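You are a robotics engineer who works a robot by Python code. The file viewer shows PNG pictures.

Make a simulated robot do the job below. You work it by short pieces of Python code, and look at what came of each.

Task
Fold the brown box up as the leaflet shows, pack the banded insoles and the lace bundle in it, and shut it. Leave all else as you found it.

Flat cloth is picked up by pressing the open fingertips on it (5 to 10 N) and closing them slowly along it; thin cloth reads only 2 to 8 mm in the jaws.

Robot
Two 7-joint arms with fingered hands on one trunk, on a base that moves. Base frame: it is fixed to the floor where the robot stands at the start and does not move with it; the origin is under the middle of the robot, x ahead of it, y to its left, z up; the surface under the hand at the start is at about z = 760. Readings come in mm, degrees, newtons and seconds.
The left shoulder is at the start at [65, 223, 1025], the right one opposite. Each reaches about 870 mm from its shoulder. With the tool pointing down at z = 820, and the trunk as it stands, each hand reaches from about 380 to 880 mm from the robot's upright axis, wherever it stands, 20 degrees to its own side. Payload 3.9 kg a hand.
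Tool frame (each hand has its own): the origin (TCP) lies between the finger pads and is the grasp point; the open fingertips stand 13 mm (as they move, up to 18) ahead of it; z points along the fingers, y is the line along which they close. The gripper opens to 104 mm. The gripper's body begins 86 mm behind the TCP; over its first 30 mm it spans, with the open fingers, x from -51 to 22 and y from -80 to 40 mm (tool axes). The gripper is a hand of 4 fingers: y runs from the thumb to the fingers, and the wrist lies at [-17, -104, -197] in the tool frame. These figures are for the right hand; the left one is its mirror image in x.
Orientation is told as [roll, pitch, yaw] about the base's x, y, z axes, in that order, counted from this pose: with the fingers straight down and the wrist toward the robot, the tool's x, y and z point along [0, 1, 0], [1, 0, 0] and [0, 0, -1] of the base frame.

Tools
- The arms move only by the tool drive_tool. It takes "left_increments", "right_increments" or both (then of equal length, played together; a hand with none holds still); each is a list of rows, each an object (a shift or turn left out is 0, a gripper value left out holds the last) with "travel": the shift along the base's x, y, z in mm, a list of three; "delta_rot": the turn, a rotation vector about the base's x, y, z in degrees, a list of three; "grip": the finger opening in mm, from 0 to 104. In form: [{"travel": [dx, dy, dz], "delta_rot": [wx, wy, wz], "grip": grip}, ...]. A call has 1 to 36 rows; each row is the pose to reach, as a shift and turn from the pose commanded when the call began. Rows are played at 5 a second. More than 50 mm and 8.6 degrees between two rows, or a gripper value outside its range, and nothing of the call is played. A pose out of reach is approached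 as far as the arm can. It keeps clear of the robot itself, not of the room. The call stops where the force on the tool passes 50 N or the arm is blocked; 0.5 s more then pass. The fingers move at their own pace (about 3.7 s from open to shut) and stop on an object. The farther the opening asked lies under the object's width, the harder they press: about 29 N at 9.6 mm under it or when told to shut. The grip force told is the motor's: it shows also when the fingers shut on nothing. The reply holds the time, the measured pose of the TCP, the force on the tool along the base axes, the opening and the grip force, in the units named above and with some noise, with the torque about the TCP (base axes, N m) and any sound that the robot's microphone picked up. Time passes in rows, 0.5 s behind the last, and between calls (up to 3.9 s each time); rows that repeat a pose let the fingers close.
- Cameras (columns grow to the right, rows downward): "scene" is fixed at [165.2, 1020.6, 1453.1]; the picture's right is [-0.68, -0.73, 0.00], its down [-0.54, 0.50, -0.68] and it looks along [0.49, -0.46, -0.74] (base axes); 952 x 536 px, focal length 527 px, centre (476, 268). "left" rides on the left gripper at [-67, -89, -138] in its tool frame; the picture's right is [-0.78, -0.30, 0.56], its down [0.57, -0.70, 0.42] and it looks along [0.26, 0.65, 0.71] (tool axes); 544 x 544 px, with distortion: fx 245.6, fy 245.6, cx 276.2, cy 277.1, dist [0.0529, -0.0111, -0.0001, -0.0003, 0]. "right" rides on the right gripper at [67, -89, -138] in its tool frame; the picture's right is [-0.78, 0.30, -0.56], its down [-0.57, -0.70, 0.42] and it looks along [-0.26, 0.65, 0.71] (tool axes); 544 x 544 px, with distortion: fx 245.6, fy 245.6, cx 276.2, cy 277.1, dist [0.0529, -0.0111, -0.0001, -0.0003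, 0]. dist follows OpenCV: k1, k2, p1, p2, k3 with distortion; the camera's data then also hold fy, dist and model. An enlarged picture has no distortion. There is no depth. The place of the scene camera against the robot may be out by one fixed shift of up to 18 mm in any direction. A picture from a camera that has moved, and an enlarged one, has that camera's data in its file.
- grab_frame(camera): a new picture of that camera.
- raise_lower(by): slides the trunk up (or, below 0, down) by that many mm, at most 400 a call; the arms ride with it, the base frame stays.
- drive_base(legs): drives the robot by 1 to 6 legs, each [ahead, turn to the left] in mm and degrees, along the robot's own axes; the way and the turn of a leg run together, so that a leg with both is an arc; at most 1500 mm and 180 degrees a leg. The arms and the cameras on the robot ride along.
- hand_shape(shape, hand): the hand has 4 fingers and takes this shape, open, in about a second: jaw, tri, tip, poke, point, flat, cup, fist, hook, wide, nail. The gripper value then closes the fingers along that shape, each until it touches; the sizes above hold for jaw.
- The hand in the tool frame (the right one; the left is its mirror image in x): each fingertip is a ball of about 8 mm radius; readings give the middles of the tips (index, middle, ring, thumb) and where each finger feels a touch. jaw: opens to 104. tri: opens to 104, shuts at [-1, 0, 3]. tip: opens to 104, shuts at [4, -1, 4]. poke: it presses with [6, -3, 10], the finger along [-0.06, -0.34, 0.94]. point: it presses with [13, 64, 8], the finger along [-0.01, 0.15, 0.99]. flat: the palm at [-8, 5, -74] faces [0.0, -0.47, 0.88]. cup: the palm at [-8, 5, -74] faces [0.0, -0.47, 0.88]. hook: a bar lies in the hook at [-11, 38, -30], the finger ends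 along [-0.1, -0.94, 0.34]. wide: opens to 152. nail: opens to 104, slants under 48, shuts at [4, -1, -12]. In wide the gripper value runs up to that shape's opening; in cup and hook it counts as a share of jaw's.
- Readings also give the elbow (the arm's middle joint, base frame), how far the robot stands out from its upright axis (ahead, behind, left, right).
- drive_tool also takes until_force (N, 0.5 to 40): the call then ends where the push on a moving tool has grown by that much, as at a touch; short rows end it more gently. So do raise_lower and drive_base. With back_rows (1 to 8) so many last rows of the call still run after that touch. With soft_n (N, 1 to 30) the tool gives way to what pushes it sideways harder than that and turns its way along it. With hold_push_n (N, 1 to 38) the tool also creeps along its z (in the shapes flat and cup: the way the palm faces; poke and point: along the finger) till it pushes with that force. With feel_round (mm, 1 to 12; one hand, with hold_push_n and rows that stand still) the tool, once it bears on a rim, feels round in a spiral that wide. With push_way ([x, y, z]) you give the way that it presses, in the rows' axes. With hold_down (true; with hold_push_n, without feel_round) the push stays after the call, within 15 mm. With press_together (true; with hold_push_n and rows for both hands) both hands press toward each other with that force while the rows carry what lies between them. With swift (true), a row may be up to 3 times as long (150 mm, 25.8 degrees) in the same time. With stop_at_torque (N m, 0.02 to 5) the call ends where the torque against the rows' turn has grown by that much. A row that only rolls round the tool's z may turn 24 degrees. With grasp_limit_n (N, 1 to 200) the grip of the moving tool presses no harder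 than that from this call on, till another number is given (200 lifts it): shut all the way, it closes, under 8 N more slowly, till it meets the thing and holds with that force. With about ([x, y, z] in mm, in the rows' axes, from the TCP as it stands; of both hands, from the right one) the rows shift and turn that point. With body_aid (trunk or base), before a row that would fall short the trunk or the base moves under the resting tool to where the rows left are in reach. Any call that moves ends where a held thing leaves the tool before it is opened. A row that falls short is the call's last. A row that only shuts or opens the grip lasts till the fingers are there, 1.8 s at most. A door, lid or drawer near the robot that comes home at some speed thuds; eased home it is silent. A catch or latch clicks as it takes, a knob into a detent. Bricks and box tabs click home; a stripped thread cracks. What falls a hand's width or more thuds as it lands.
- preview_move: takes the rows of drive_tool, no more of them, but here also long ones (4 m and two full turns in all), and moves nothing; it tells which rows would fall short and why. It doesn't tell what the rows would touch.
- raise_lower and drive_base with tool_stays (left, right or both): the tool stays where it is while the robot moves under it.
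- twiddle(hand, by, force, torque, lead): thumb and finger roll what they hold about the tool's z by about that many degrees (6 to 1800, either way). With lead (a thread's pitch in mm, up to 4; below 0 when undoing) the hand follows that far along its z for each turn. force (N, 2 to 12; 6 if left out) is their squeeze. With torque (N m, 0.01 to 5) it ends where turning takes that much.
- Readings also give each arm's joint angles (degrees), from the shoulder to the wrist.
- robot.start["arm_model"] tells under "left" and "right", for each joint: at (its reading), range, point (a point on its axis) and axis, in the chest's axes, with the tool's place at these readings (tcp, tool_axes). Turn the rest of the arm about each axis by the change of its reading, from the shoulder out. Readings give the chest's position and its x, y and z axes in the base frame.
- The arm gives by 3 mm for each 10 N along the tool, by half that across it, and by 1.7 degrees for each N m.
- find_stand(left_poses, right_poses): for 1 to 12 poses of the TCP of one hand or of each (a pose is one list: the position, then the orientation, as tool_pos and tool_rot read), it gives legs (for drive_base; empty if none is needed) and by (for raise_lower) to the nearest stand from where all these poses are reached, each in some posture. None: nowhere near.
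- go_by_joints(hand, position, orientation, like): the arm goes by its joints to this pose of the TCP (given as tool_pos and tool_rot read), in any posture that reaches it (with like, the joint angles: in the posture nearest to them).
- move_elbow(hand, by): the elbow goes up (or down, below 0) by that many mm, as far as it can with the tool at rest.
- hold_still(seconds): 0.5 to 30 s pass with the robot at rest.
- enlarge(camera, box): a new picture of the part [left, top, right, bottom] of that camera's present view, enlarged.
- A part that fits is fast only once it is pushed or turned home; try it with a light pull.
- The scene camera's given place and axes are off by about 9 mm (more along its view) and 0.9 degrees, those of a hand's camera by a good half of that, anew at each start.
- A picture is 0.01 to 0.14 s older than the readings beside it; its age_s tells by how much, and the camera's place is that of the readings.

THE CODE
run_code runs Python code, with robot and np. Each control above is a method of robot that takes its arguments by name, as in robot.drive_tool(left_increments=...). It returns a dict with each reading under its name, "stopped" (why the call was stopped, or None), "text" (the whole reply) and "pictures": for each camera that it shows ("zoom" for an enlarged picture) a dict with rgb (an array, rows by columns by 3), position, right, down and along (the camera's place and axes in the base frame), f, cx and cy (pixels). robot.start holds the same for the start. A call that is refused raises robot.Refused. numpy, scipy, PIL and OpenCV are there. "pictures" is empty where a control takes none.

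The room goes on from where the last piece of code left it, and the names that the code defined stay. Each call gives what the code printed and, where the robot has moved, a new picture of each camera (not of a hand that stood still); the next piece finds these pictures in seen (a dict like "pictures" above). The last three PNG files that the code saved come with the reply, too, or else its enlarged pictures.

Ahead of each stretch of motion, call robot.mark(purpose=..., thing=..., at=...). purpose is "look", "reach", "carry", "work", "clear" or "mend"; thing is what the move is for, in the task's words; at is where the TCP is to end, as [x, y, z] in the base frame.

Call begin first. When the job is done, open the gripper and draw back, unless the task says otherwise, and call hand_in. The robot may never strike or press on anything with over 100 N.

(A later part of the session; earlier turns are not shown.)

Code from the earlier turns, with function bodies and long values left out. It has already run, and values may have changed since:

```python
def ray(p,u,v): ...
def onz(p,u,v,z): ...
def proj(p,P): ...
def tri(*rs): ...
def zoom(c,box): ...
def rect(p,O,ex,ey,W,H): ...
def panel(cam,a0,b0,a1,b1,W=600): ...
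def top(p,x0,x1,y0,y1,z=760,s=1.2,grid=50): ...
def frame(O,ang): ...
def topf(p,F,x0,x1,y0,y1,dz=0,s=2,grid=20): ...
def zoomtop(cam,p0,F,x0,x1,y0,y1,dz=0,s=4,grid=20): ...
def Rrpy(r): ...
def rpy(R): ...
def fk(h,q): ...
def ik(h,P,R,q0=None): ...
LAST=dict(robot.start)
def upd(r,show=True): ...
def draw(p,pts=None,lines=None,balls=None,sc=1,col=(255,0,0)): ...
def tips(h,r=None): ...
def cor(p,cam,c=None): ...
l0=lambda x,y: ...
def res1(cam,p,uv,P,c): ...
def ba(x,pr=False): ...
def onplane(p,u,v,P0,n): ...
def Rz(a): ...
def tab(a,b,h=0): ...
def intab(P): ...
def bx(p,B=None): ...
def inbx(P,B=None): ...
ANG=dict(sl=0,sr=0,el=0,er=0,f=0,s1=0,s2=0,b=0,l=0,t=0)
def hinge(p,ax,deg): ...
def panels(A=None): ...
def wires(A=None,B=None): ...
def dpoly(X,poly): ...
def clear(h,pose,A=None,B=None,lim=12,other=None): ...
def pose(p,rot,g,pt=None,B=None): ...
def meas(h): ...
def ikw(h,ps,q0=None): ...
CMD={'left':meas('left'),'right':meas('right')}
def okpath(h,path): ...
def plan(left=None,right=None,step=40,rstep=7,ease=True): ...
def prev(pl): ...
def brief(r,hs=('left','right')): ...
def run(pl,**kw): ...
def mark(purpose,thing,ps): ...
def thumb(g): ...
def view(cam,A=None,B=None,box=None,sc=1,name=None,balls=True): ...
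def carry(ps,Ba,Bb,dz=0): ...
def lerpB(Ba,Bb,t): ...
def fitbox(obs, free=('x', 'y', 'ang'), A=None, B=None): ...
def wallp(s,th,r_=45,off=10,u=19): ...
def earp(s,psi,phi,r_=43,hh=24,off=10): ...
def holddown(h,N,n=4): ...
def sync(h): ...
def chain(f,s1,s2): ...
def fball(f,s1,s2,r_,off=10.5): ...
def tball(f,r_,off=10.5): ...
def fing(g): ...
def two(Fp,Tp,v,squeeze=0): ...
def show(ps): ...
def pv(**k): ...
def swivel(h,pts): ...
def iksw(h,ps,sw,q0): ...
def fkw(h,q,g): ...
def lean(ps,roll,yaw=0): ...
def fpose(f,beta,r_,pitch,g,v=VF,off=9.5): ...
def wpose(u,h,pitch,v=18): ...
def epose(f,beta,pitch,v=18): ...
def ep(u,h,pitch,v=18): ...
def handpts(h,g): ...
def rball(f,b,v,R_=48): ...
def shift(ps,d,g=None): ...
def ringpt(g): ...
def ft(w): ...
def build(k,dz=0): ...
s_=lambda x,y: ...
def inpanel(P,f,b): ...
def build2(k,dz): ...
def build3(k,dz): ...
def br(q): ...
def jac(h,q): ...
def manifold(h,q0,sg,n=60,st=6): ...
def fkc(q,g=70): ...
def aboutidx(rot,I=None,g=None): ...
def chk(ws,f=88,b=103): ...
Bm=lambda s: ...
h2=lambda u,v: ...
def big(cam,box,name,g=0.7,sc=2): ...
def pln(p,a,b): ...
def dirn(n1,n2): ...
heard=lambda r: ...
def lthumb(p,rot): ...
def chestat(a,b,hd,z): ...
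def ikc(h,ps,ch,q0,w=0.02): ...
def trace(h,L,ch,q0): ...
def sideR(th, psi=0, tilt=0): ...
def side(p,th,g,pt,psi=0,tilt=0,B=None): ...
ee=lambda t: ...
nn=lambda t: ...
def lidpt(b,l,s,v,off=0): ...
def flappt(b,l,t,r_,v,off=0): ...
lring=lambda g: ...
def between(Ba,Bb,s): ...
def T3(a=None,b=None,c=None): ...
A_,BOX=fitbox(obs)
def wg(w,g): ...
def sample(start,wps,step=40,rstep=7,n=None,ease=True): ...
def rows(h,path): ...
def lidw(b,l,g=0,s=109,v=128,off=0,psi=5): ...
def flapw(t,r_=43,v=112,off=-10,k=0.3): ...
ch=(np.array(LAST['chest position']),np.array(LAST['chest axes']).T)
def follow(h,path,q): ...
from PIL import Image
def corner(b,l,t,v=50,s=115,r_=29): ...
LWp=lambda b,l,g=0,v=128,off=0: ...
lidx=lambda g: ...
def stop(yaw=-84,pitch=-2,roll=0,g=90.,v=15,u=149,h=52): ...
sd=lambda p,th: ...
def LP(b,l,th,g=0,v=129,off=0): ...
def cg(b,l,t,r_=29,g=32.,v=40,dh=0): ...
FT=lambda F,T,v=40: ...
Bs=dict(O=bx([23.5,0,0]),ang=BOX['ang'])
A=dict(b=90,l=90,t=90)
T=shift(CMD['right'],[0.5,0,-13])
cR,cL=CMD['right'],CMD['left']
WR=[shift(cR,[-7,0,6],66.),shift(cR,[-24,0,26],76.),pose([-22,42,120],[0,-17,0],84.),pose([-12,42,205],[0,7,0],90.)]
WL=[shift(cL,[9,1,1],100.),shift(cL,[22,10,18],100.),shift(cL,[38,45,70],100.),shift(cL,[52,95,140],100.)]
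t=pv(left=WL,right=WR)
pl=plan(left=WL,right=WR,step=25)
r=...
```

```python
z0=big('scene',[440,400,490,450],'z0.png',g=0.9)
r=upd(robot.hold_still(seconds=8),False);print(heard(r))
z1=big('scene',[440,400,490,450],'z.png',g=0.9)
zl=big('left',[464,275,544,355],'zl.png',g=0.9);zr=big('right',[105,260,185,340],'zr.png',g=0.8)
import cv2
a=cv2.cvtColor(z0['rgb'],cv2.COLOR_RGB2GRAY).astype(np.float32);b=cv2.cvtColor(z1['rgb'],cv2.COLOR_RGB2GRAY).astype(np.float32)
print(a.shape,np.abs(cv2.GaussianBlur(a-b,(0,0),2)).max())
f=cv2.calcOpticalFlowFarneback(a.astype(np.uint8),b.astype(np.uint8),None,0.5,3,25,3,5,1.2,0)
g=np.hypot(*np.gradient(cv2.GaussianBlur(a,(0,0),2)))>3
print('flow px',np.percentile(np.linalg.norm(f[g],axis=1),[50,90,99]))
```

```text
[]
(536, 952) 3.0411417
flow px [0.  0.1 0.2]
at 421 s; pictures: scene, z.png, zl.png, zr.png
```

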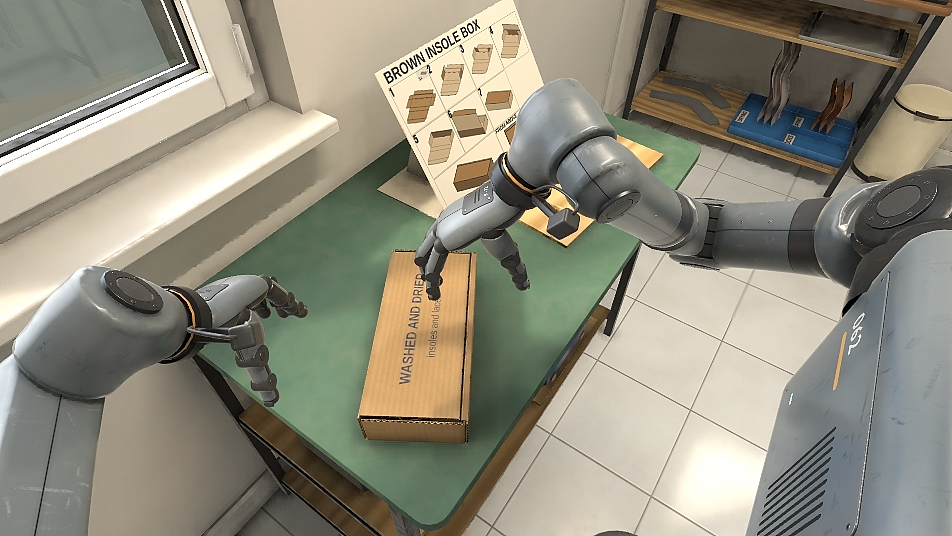

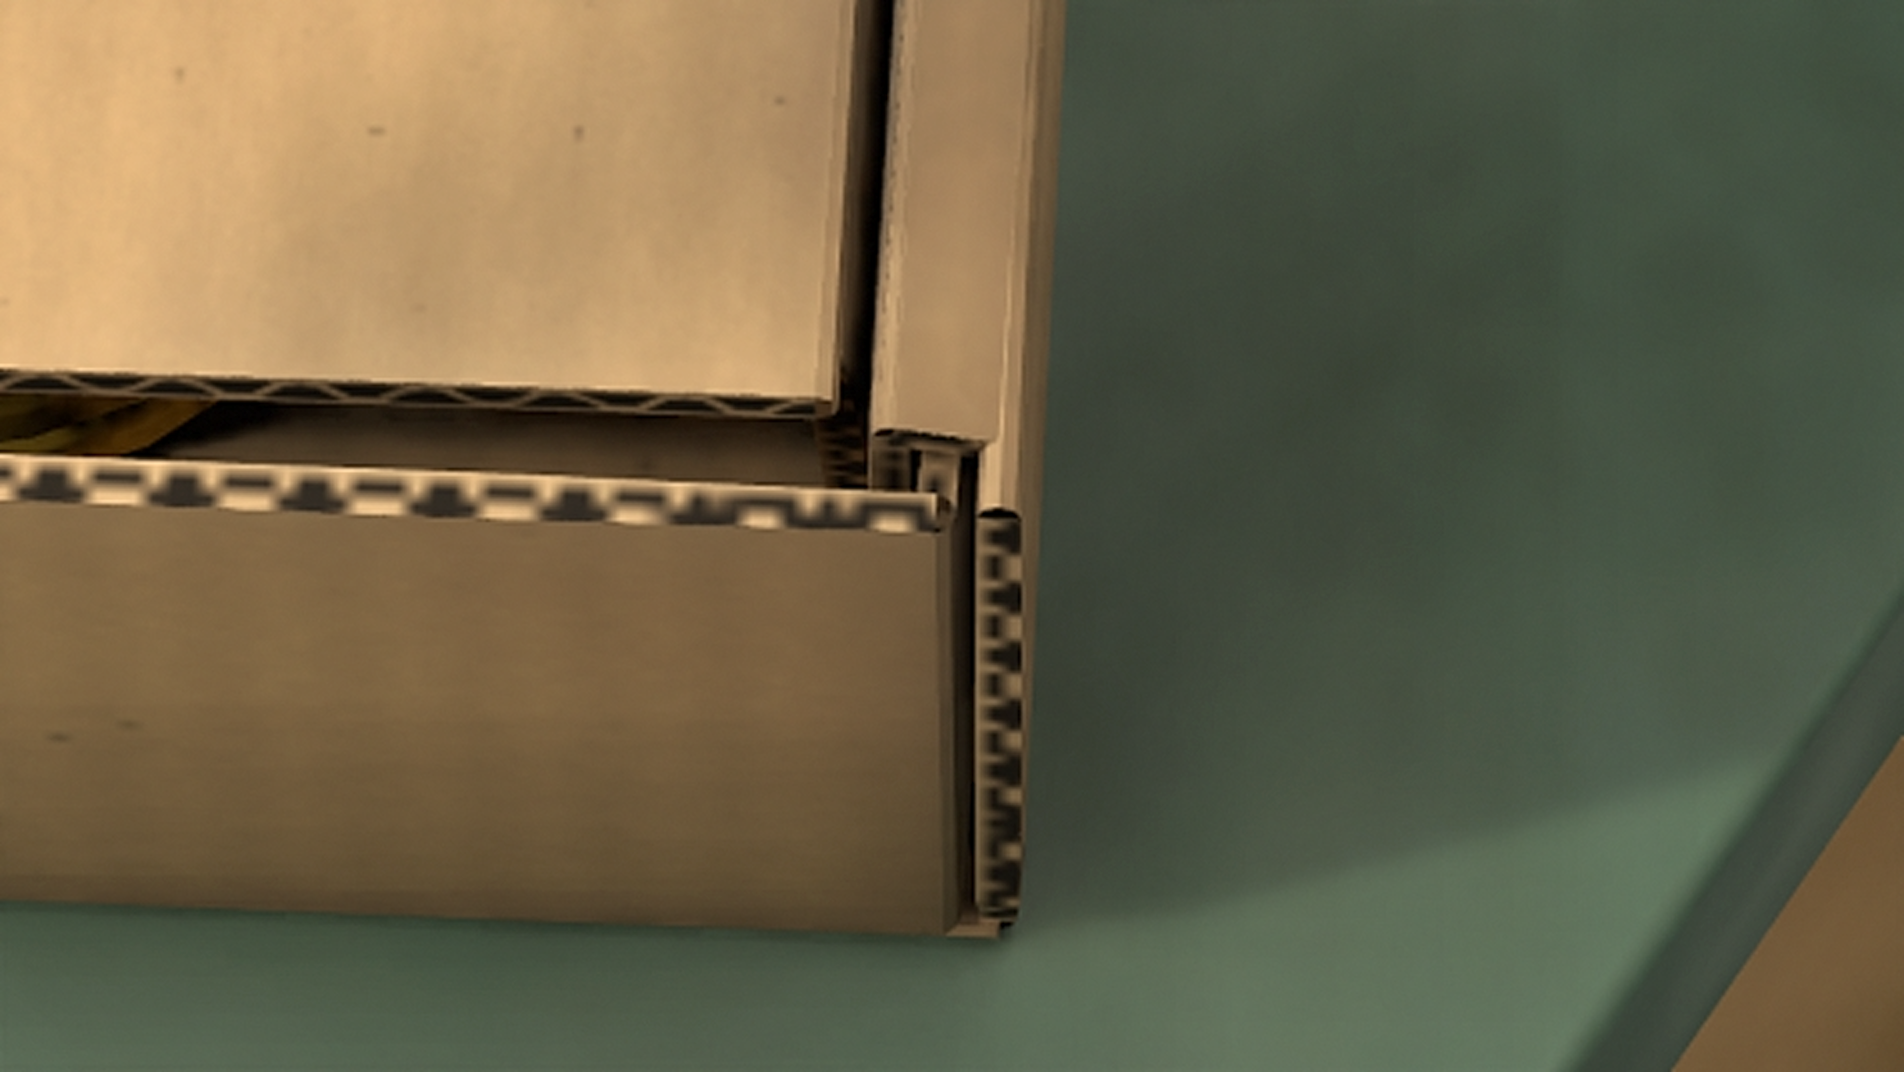

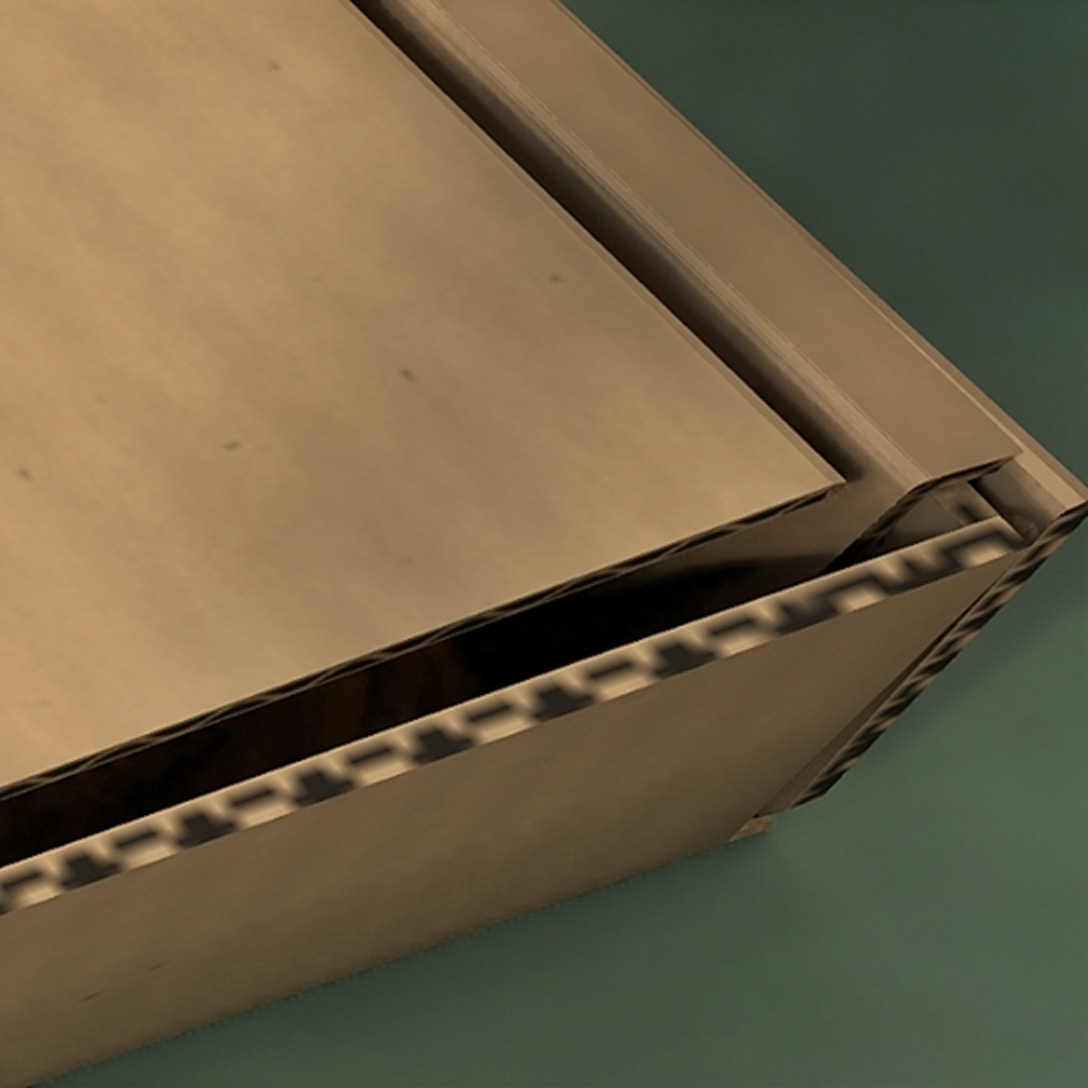

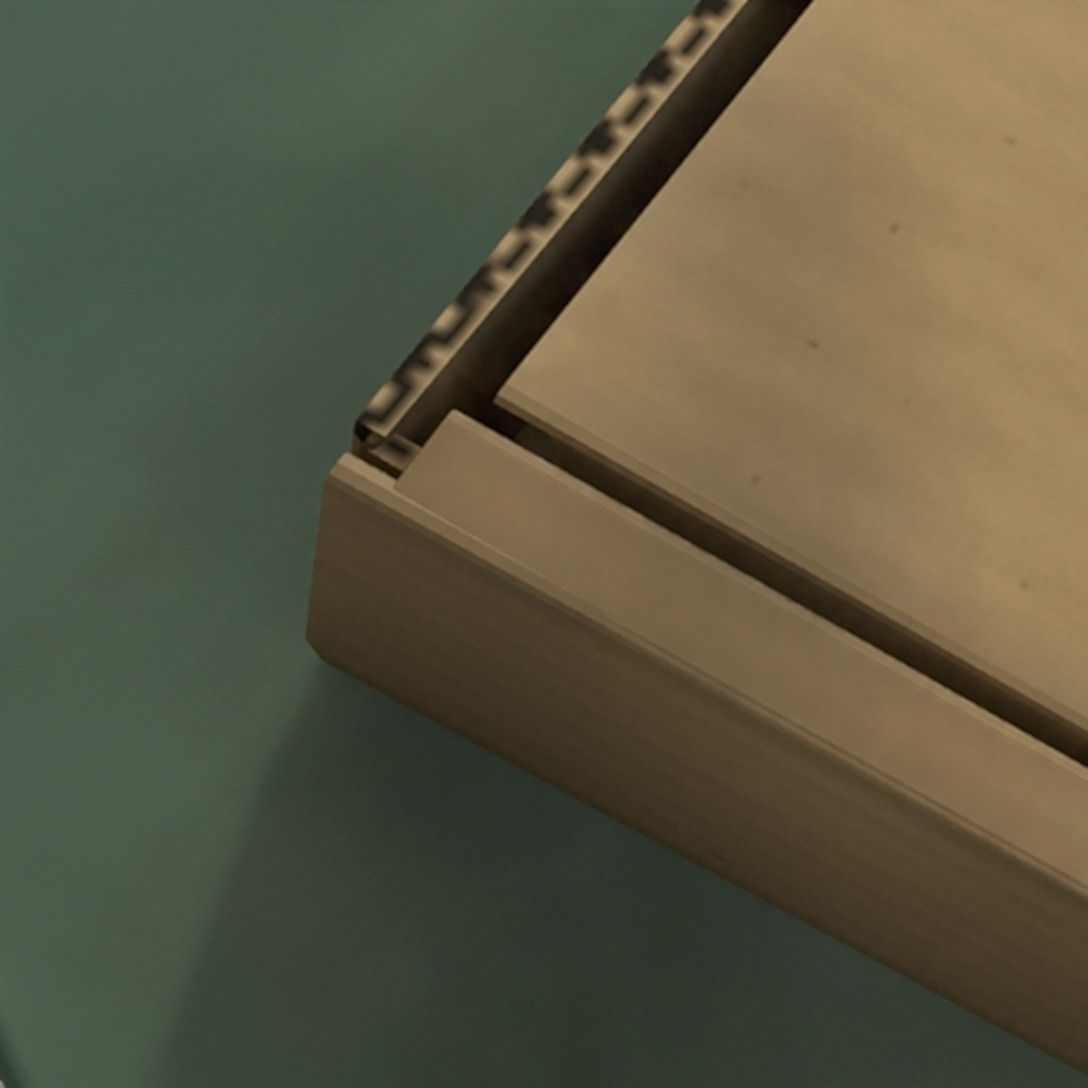

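```python
def tri3(obs):
    Am=np.zeros((3,3));bm=np.zeros(3)
    for p,(u,v) in obs:
        d=np.array(p['along'])+np.array(p['right'])*(u-p['cx'])/p['f']+np.array(p['down'])*(v-p['cy'])/p['f'];d/=np.linalg.norm(d)
        M=np.eye(3)-np.outer(d,d);Am+=M;bm+=M@np.array(p['position'])
    return np.linalg.solve(Am,bm)
lidc=inbx(tri3([(z1,h2(820,398)),(zl,h2(835,484)),(zr,h2(499,392))]))
st1=inbx(tri3([(z1,h2(893,431)),(zl,h2(930,480)),(zr,h2(451,413))]))
st2=inbx(tri3([(z1,h2(996,440)),(zl,h2(1018,456)),(zr,h2(397,487))]))
sw=inbx(tri3([(z1,h2(937,494)),(zl,h2(1000,516)),(zr,h2(390,435))]))
print('lid',lidc,'strip',st1,st2,'side wall',sw)
ps=big('scene',[310,220,540,470],'s0.png',g=0.9)
A,B=fitbox([(ps,h2(1132,956),'front',0),(ps,h2(1135,877),'front',1),(ps,h2(1171,139),'front',2),(ps,h2(697,938),'back',0),(ps,h2(666,852),'back',1),(ps,h2(814,131),'back',2),(ps,h2(679,857),'sidel',2),(ps,h2(825,128),'sider',2),(ps,h2(1101,853),'lid',1),(ps,h2(1143,144),'lid',2)],('x','y','ang','b','f'))
print(A,[intab(bx(p,B)).round(0) for p in([0,153,0],[139,153,0],[0,-153,0],[139,-153,0])])
s=robot.start['pictures']['scene']['rgb'];n=robot.grab_frame(camera='scene')['pictures']['scene']['rgb']
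Image.fromarray(np.vstack([s,n])).save('cmp.png')
```

```text
lid [  4.7 147.2  60.7] strip [  0.6 149.1  61.5] [ -5.6 148.7  59.8] side wall [ -2.4 151.8  58.9]
fit {'x': np.float64(-0.7), 'y': np.float64(-0.7), 'ang': np.float64(1.7), 'b': np.float64(-1.3), 'f': np.float64(-0.9)} res [-0.1  1.3 -0.2 -0.7  0.2 -0.2  1.   0.6  0.4  0.2 -0.1 -1.4  0.3  0.2
 -0.1 -0.8 -1.  -0.2 -0.4  0.9]
{'sl': 89, 'sr': 88, 'el': 90, 'er': 90, 'f': np.float64(89.1266107515063), 's1': 92, 's2': 88, 'b': np.float64(88.67988679899554), 'l': 91, 't': 89} [array([  32., -116.,    0.]), array([149., -40.,   0.]), array([ 198., -373.,    0.]), array([ 315., -298.,    0.])]
at 421 s; pictures: s0.png, cmp.png
```

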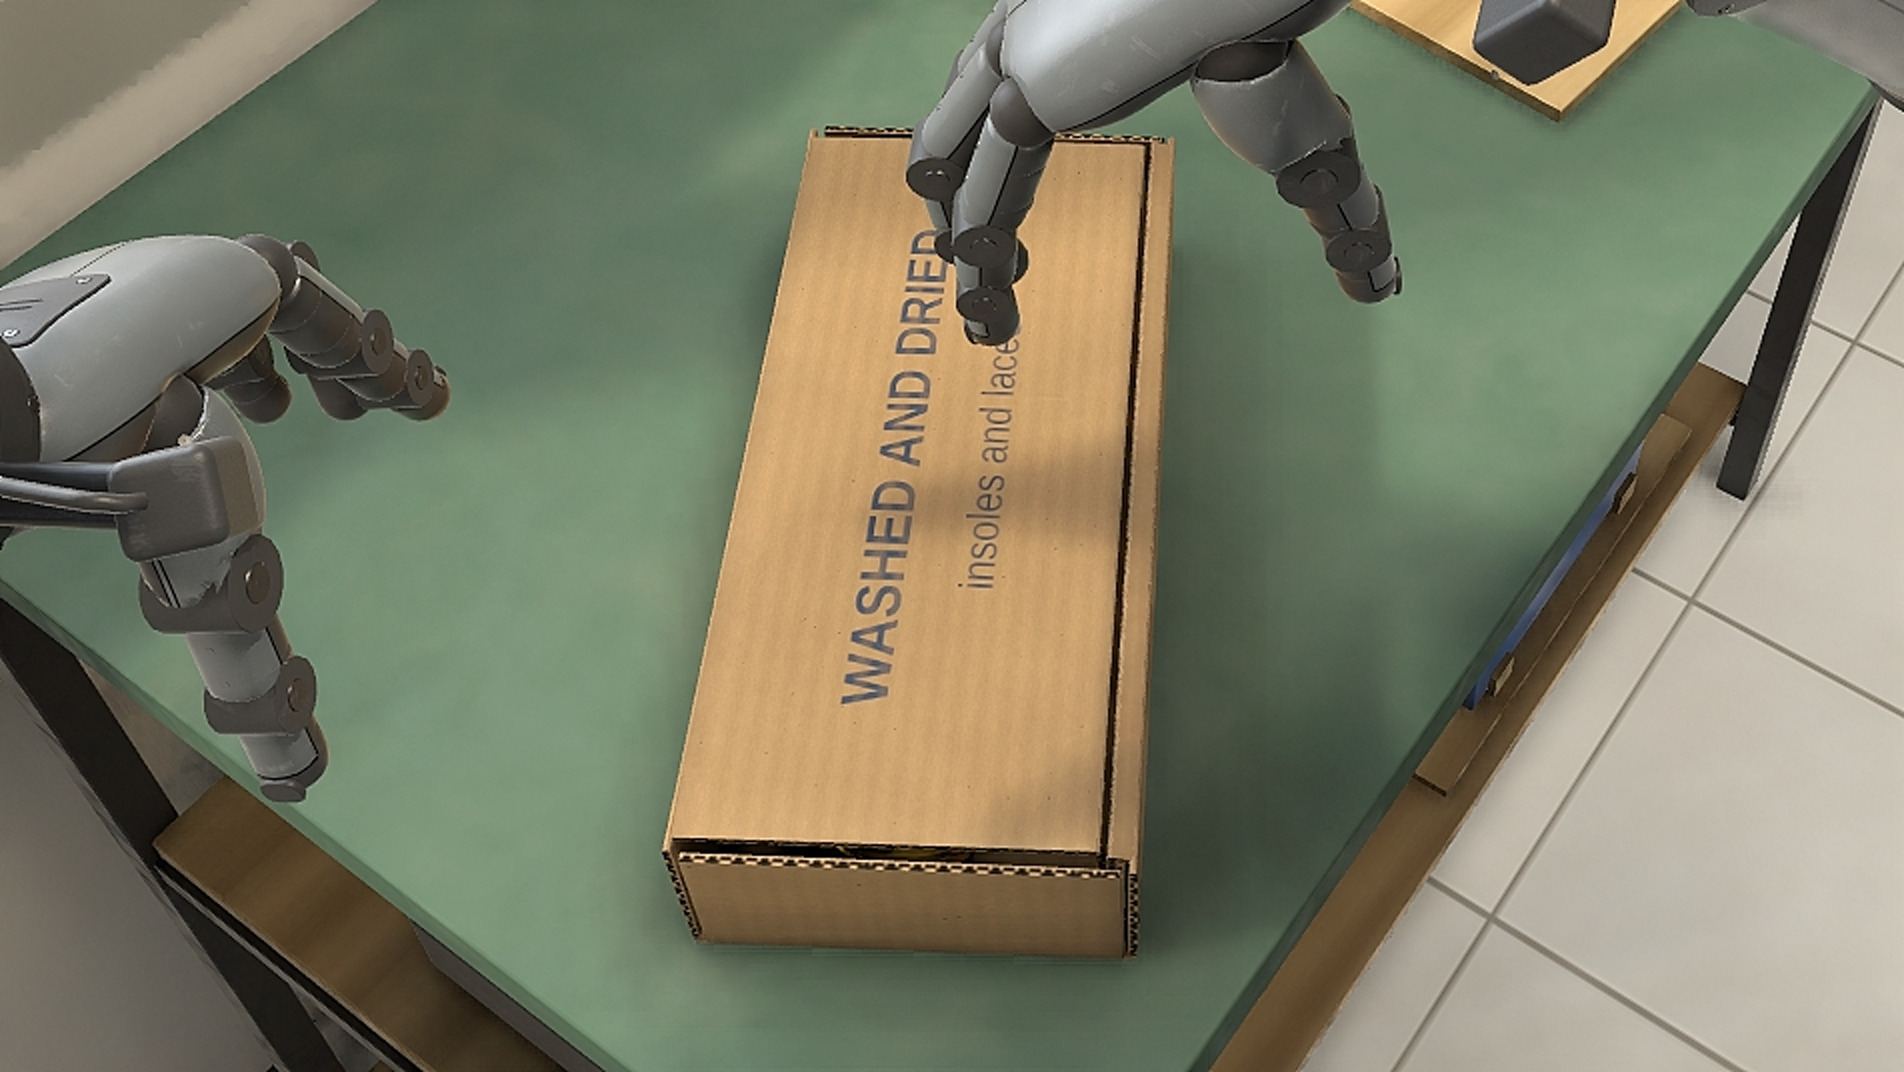

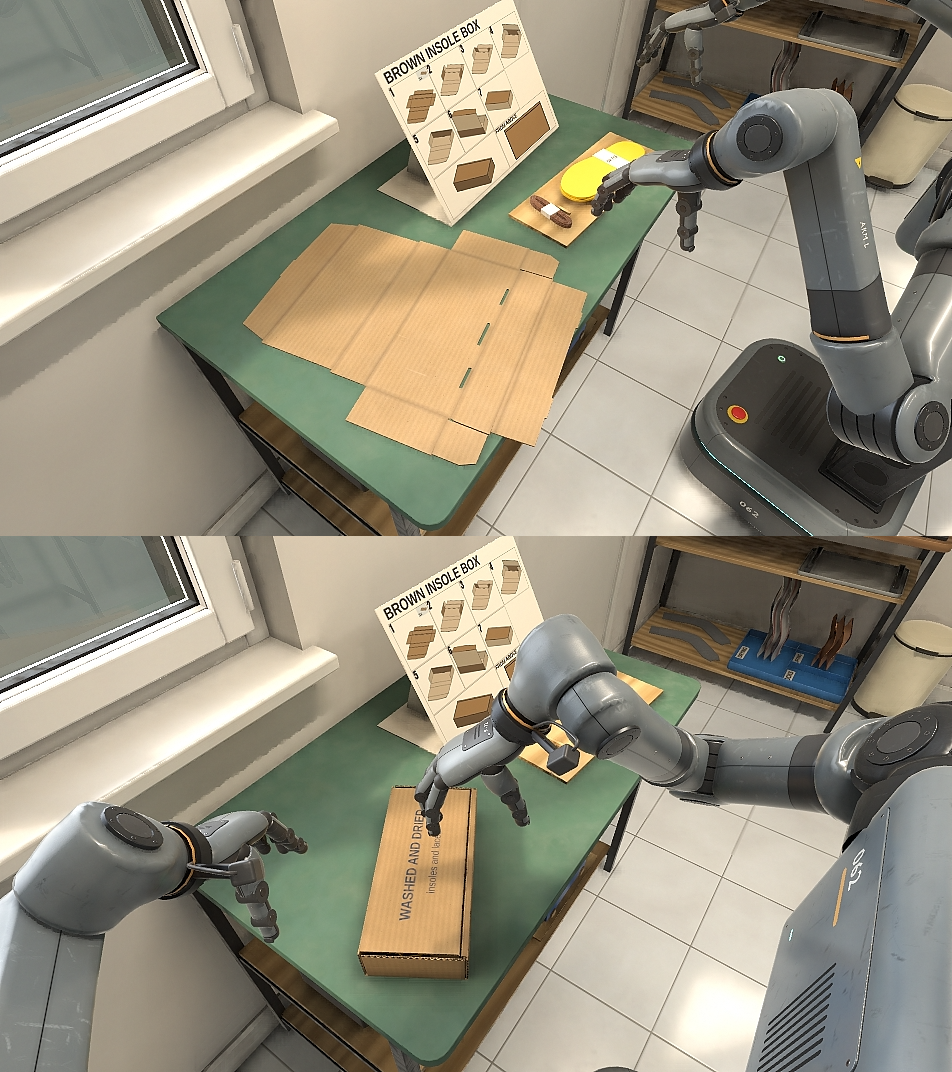

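Request:
hand_in()

```text
Handed in.
```

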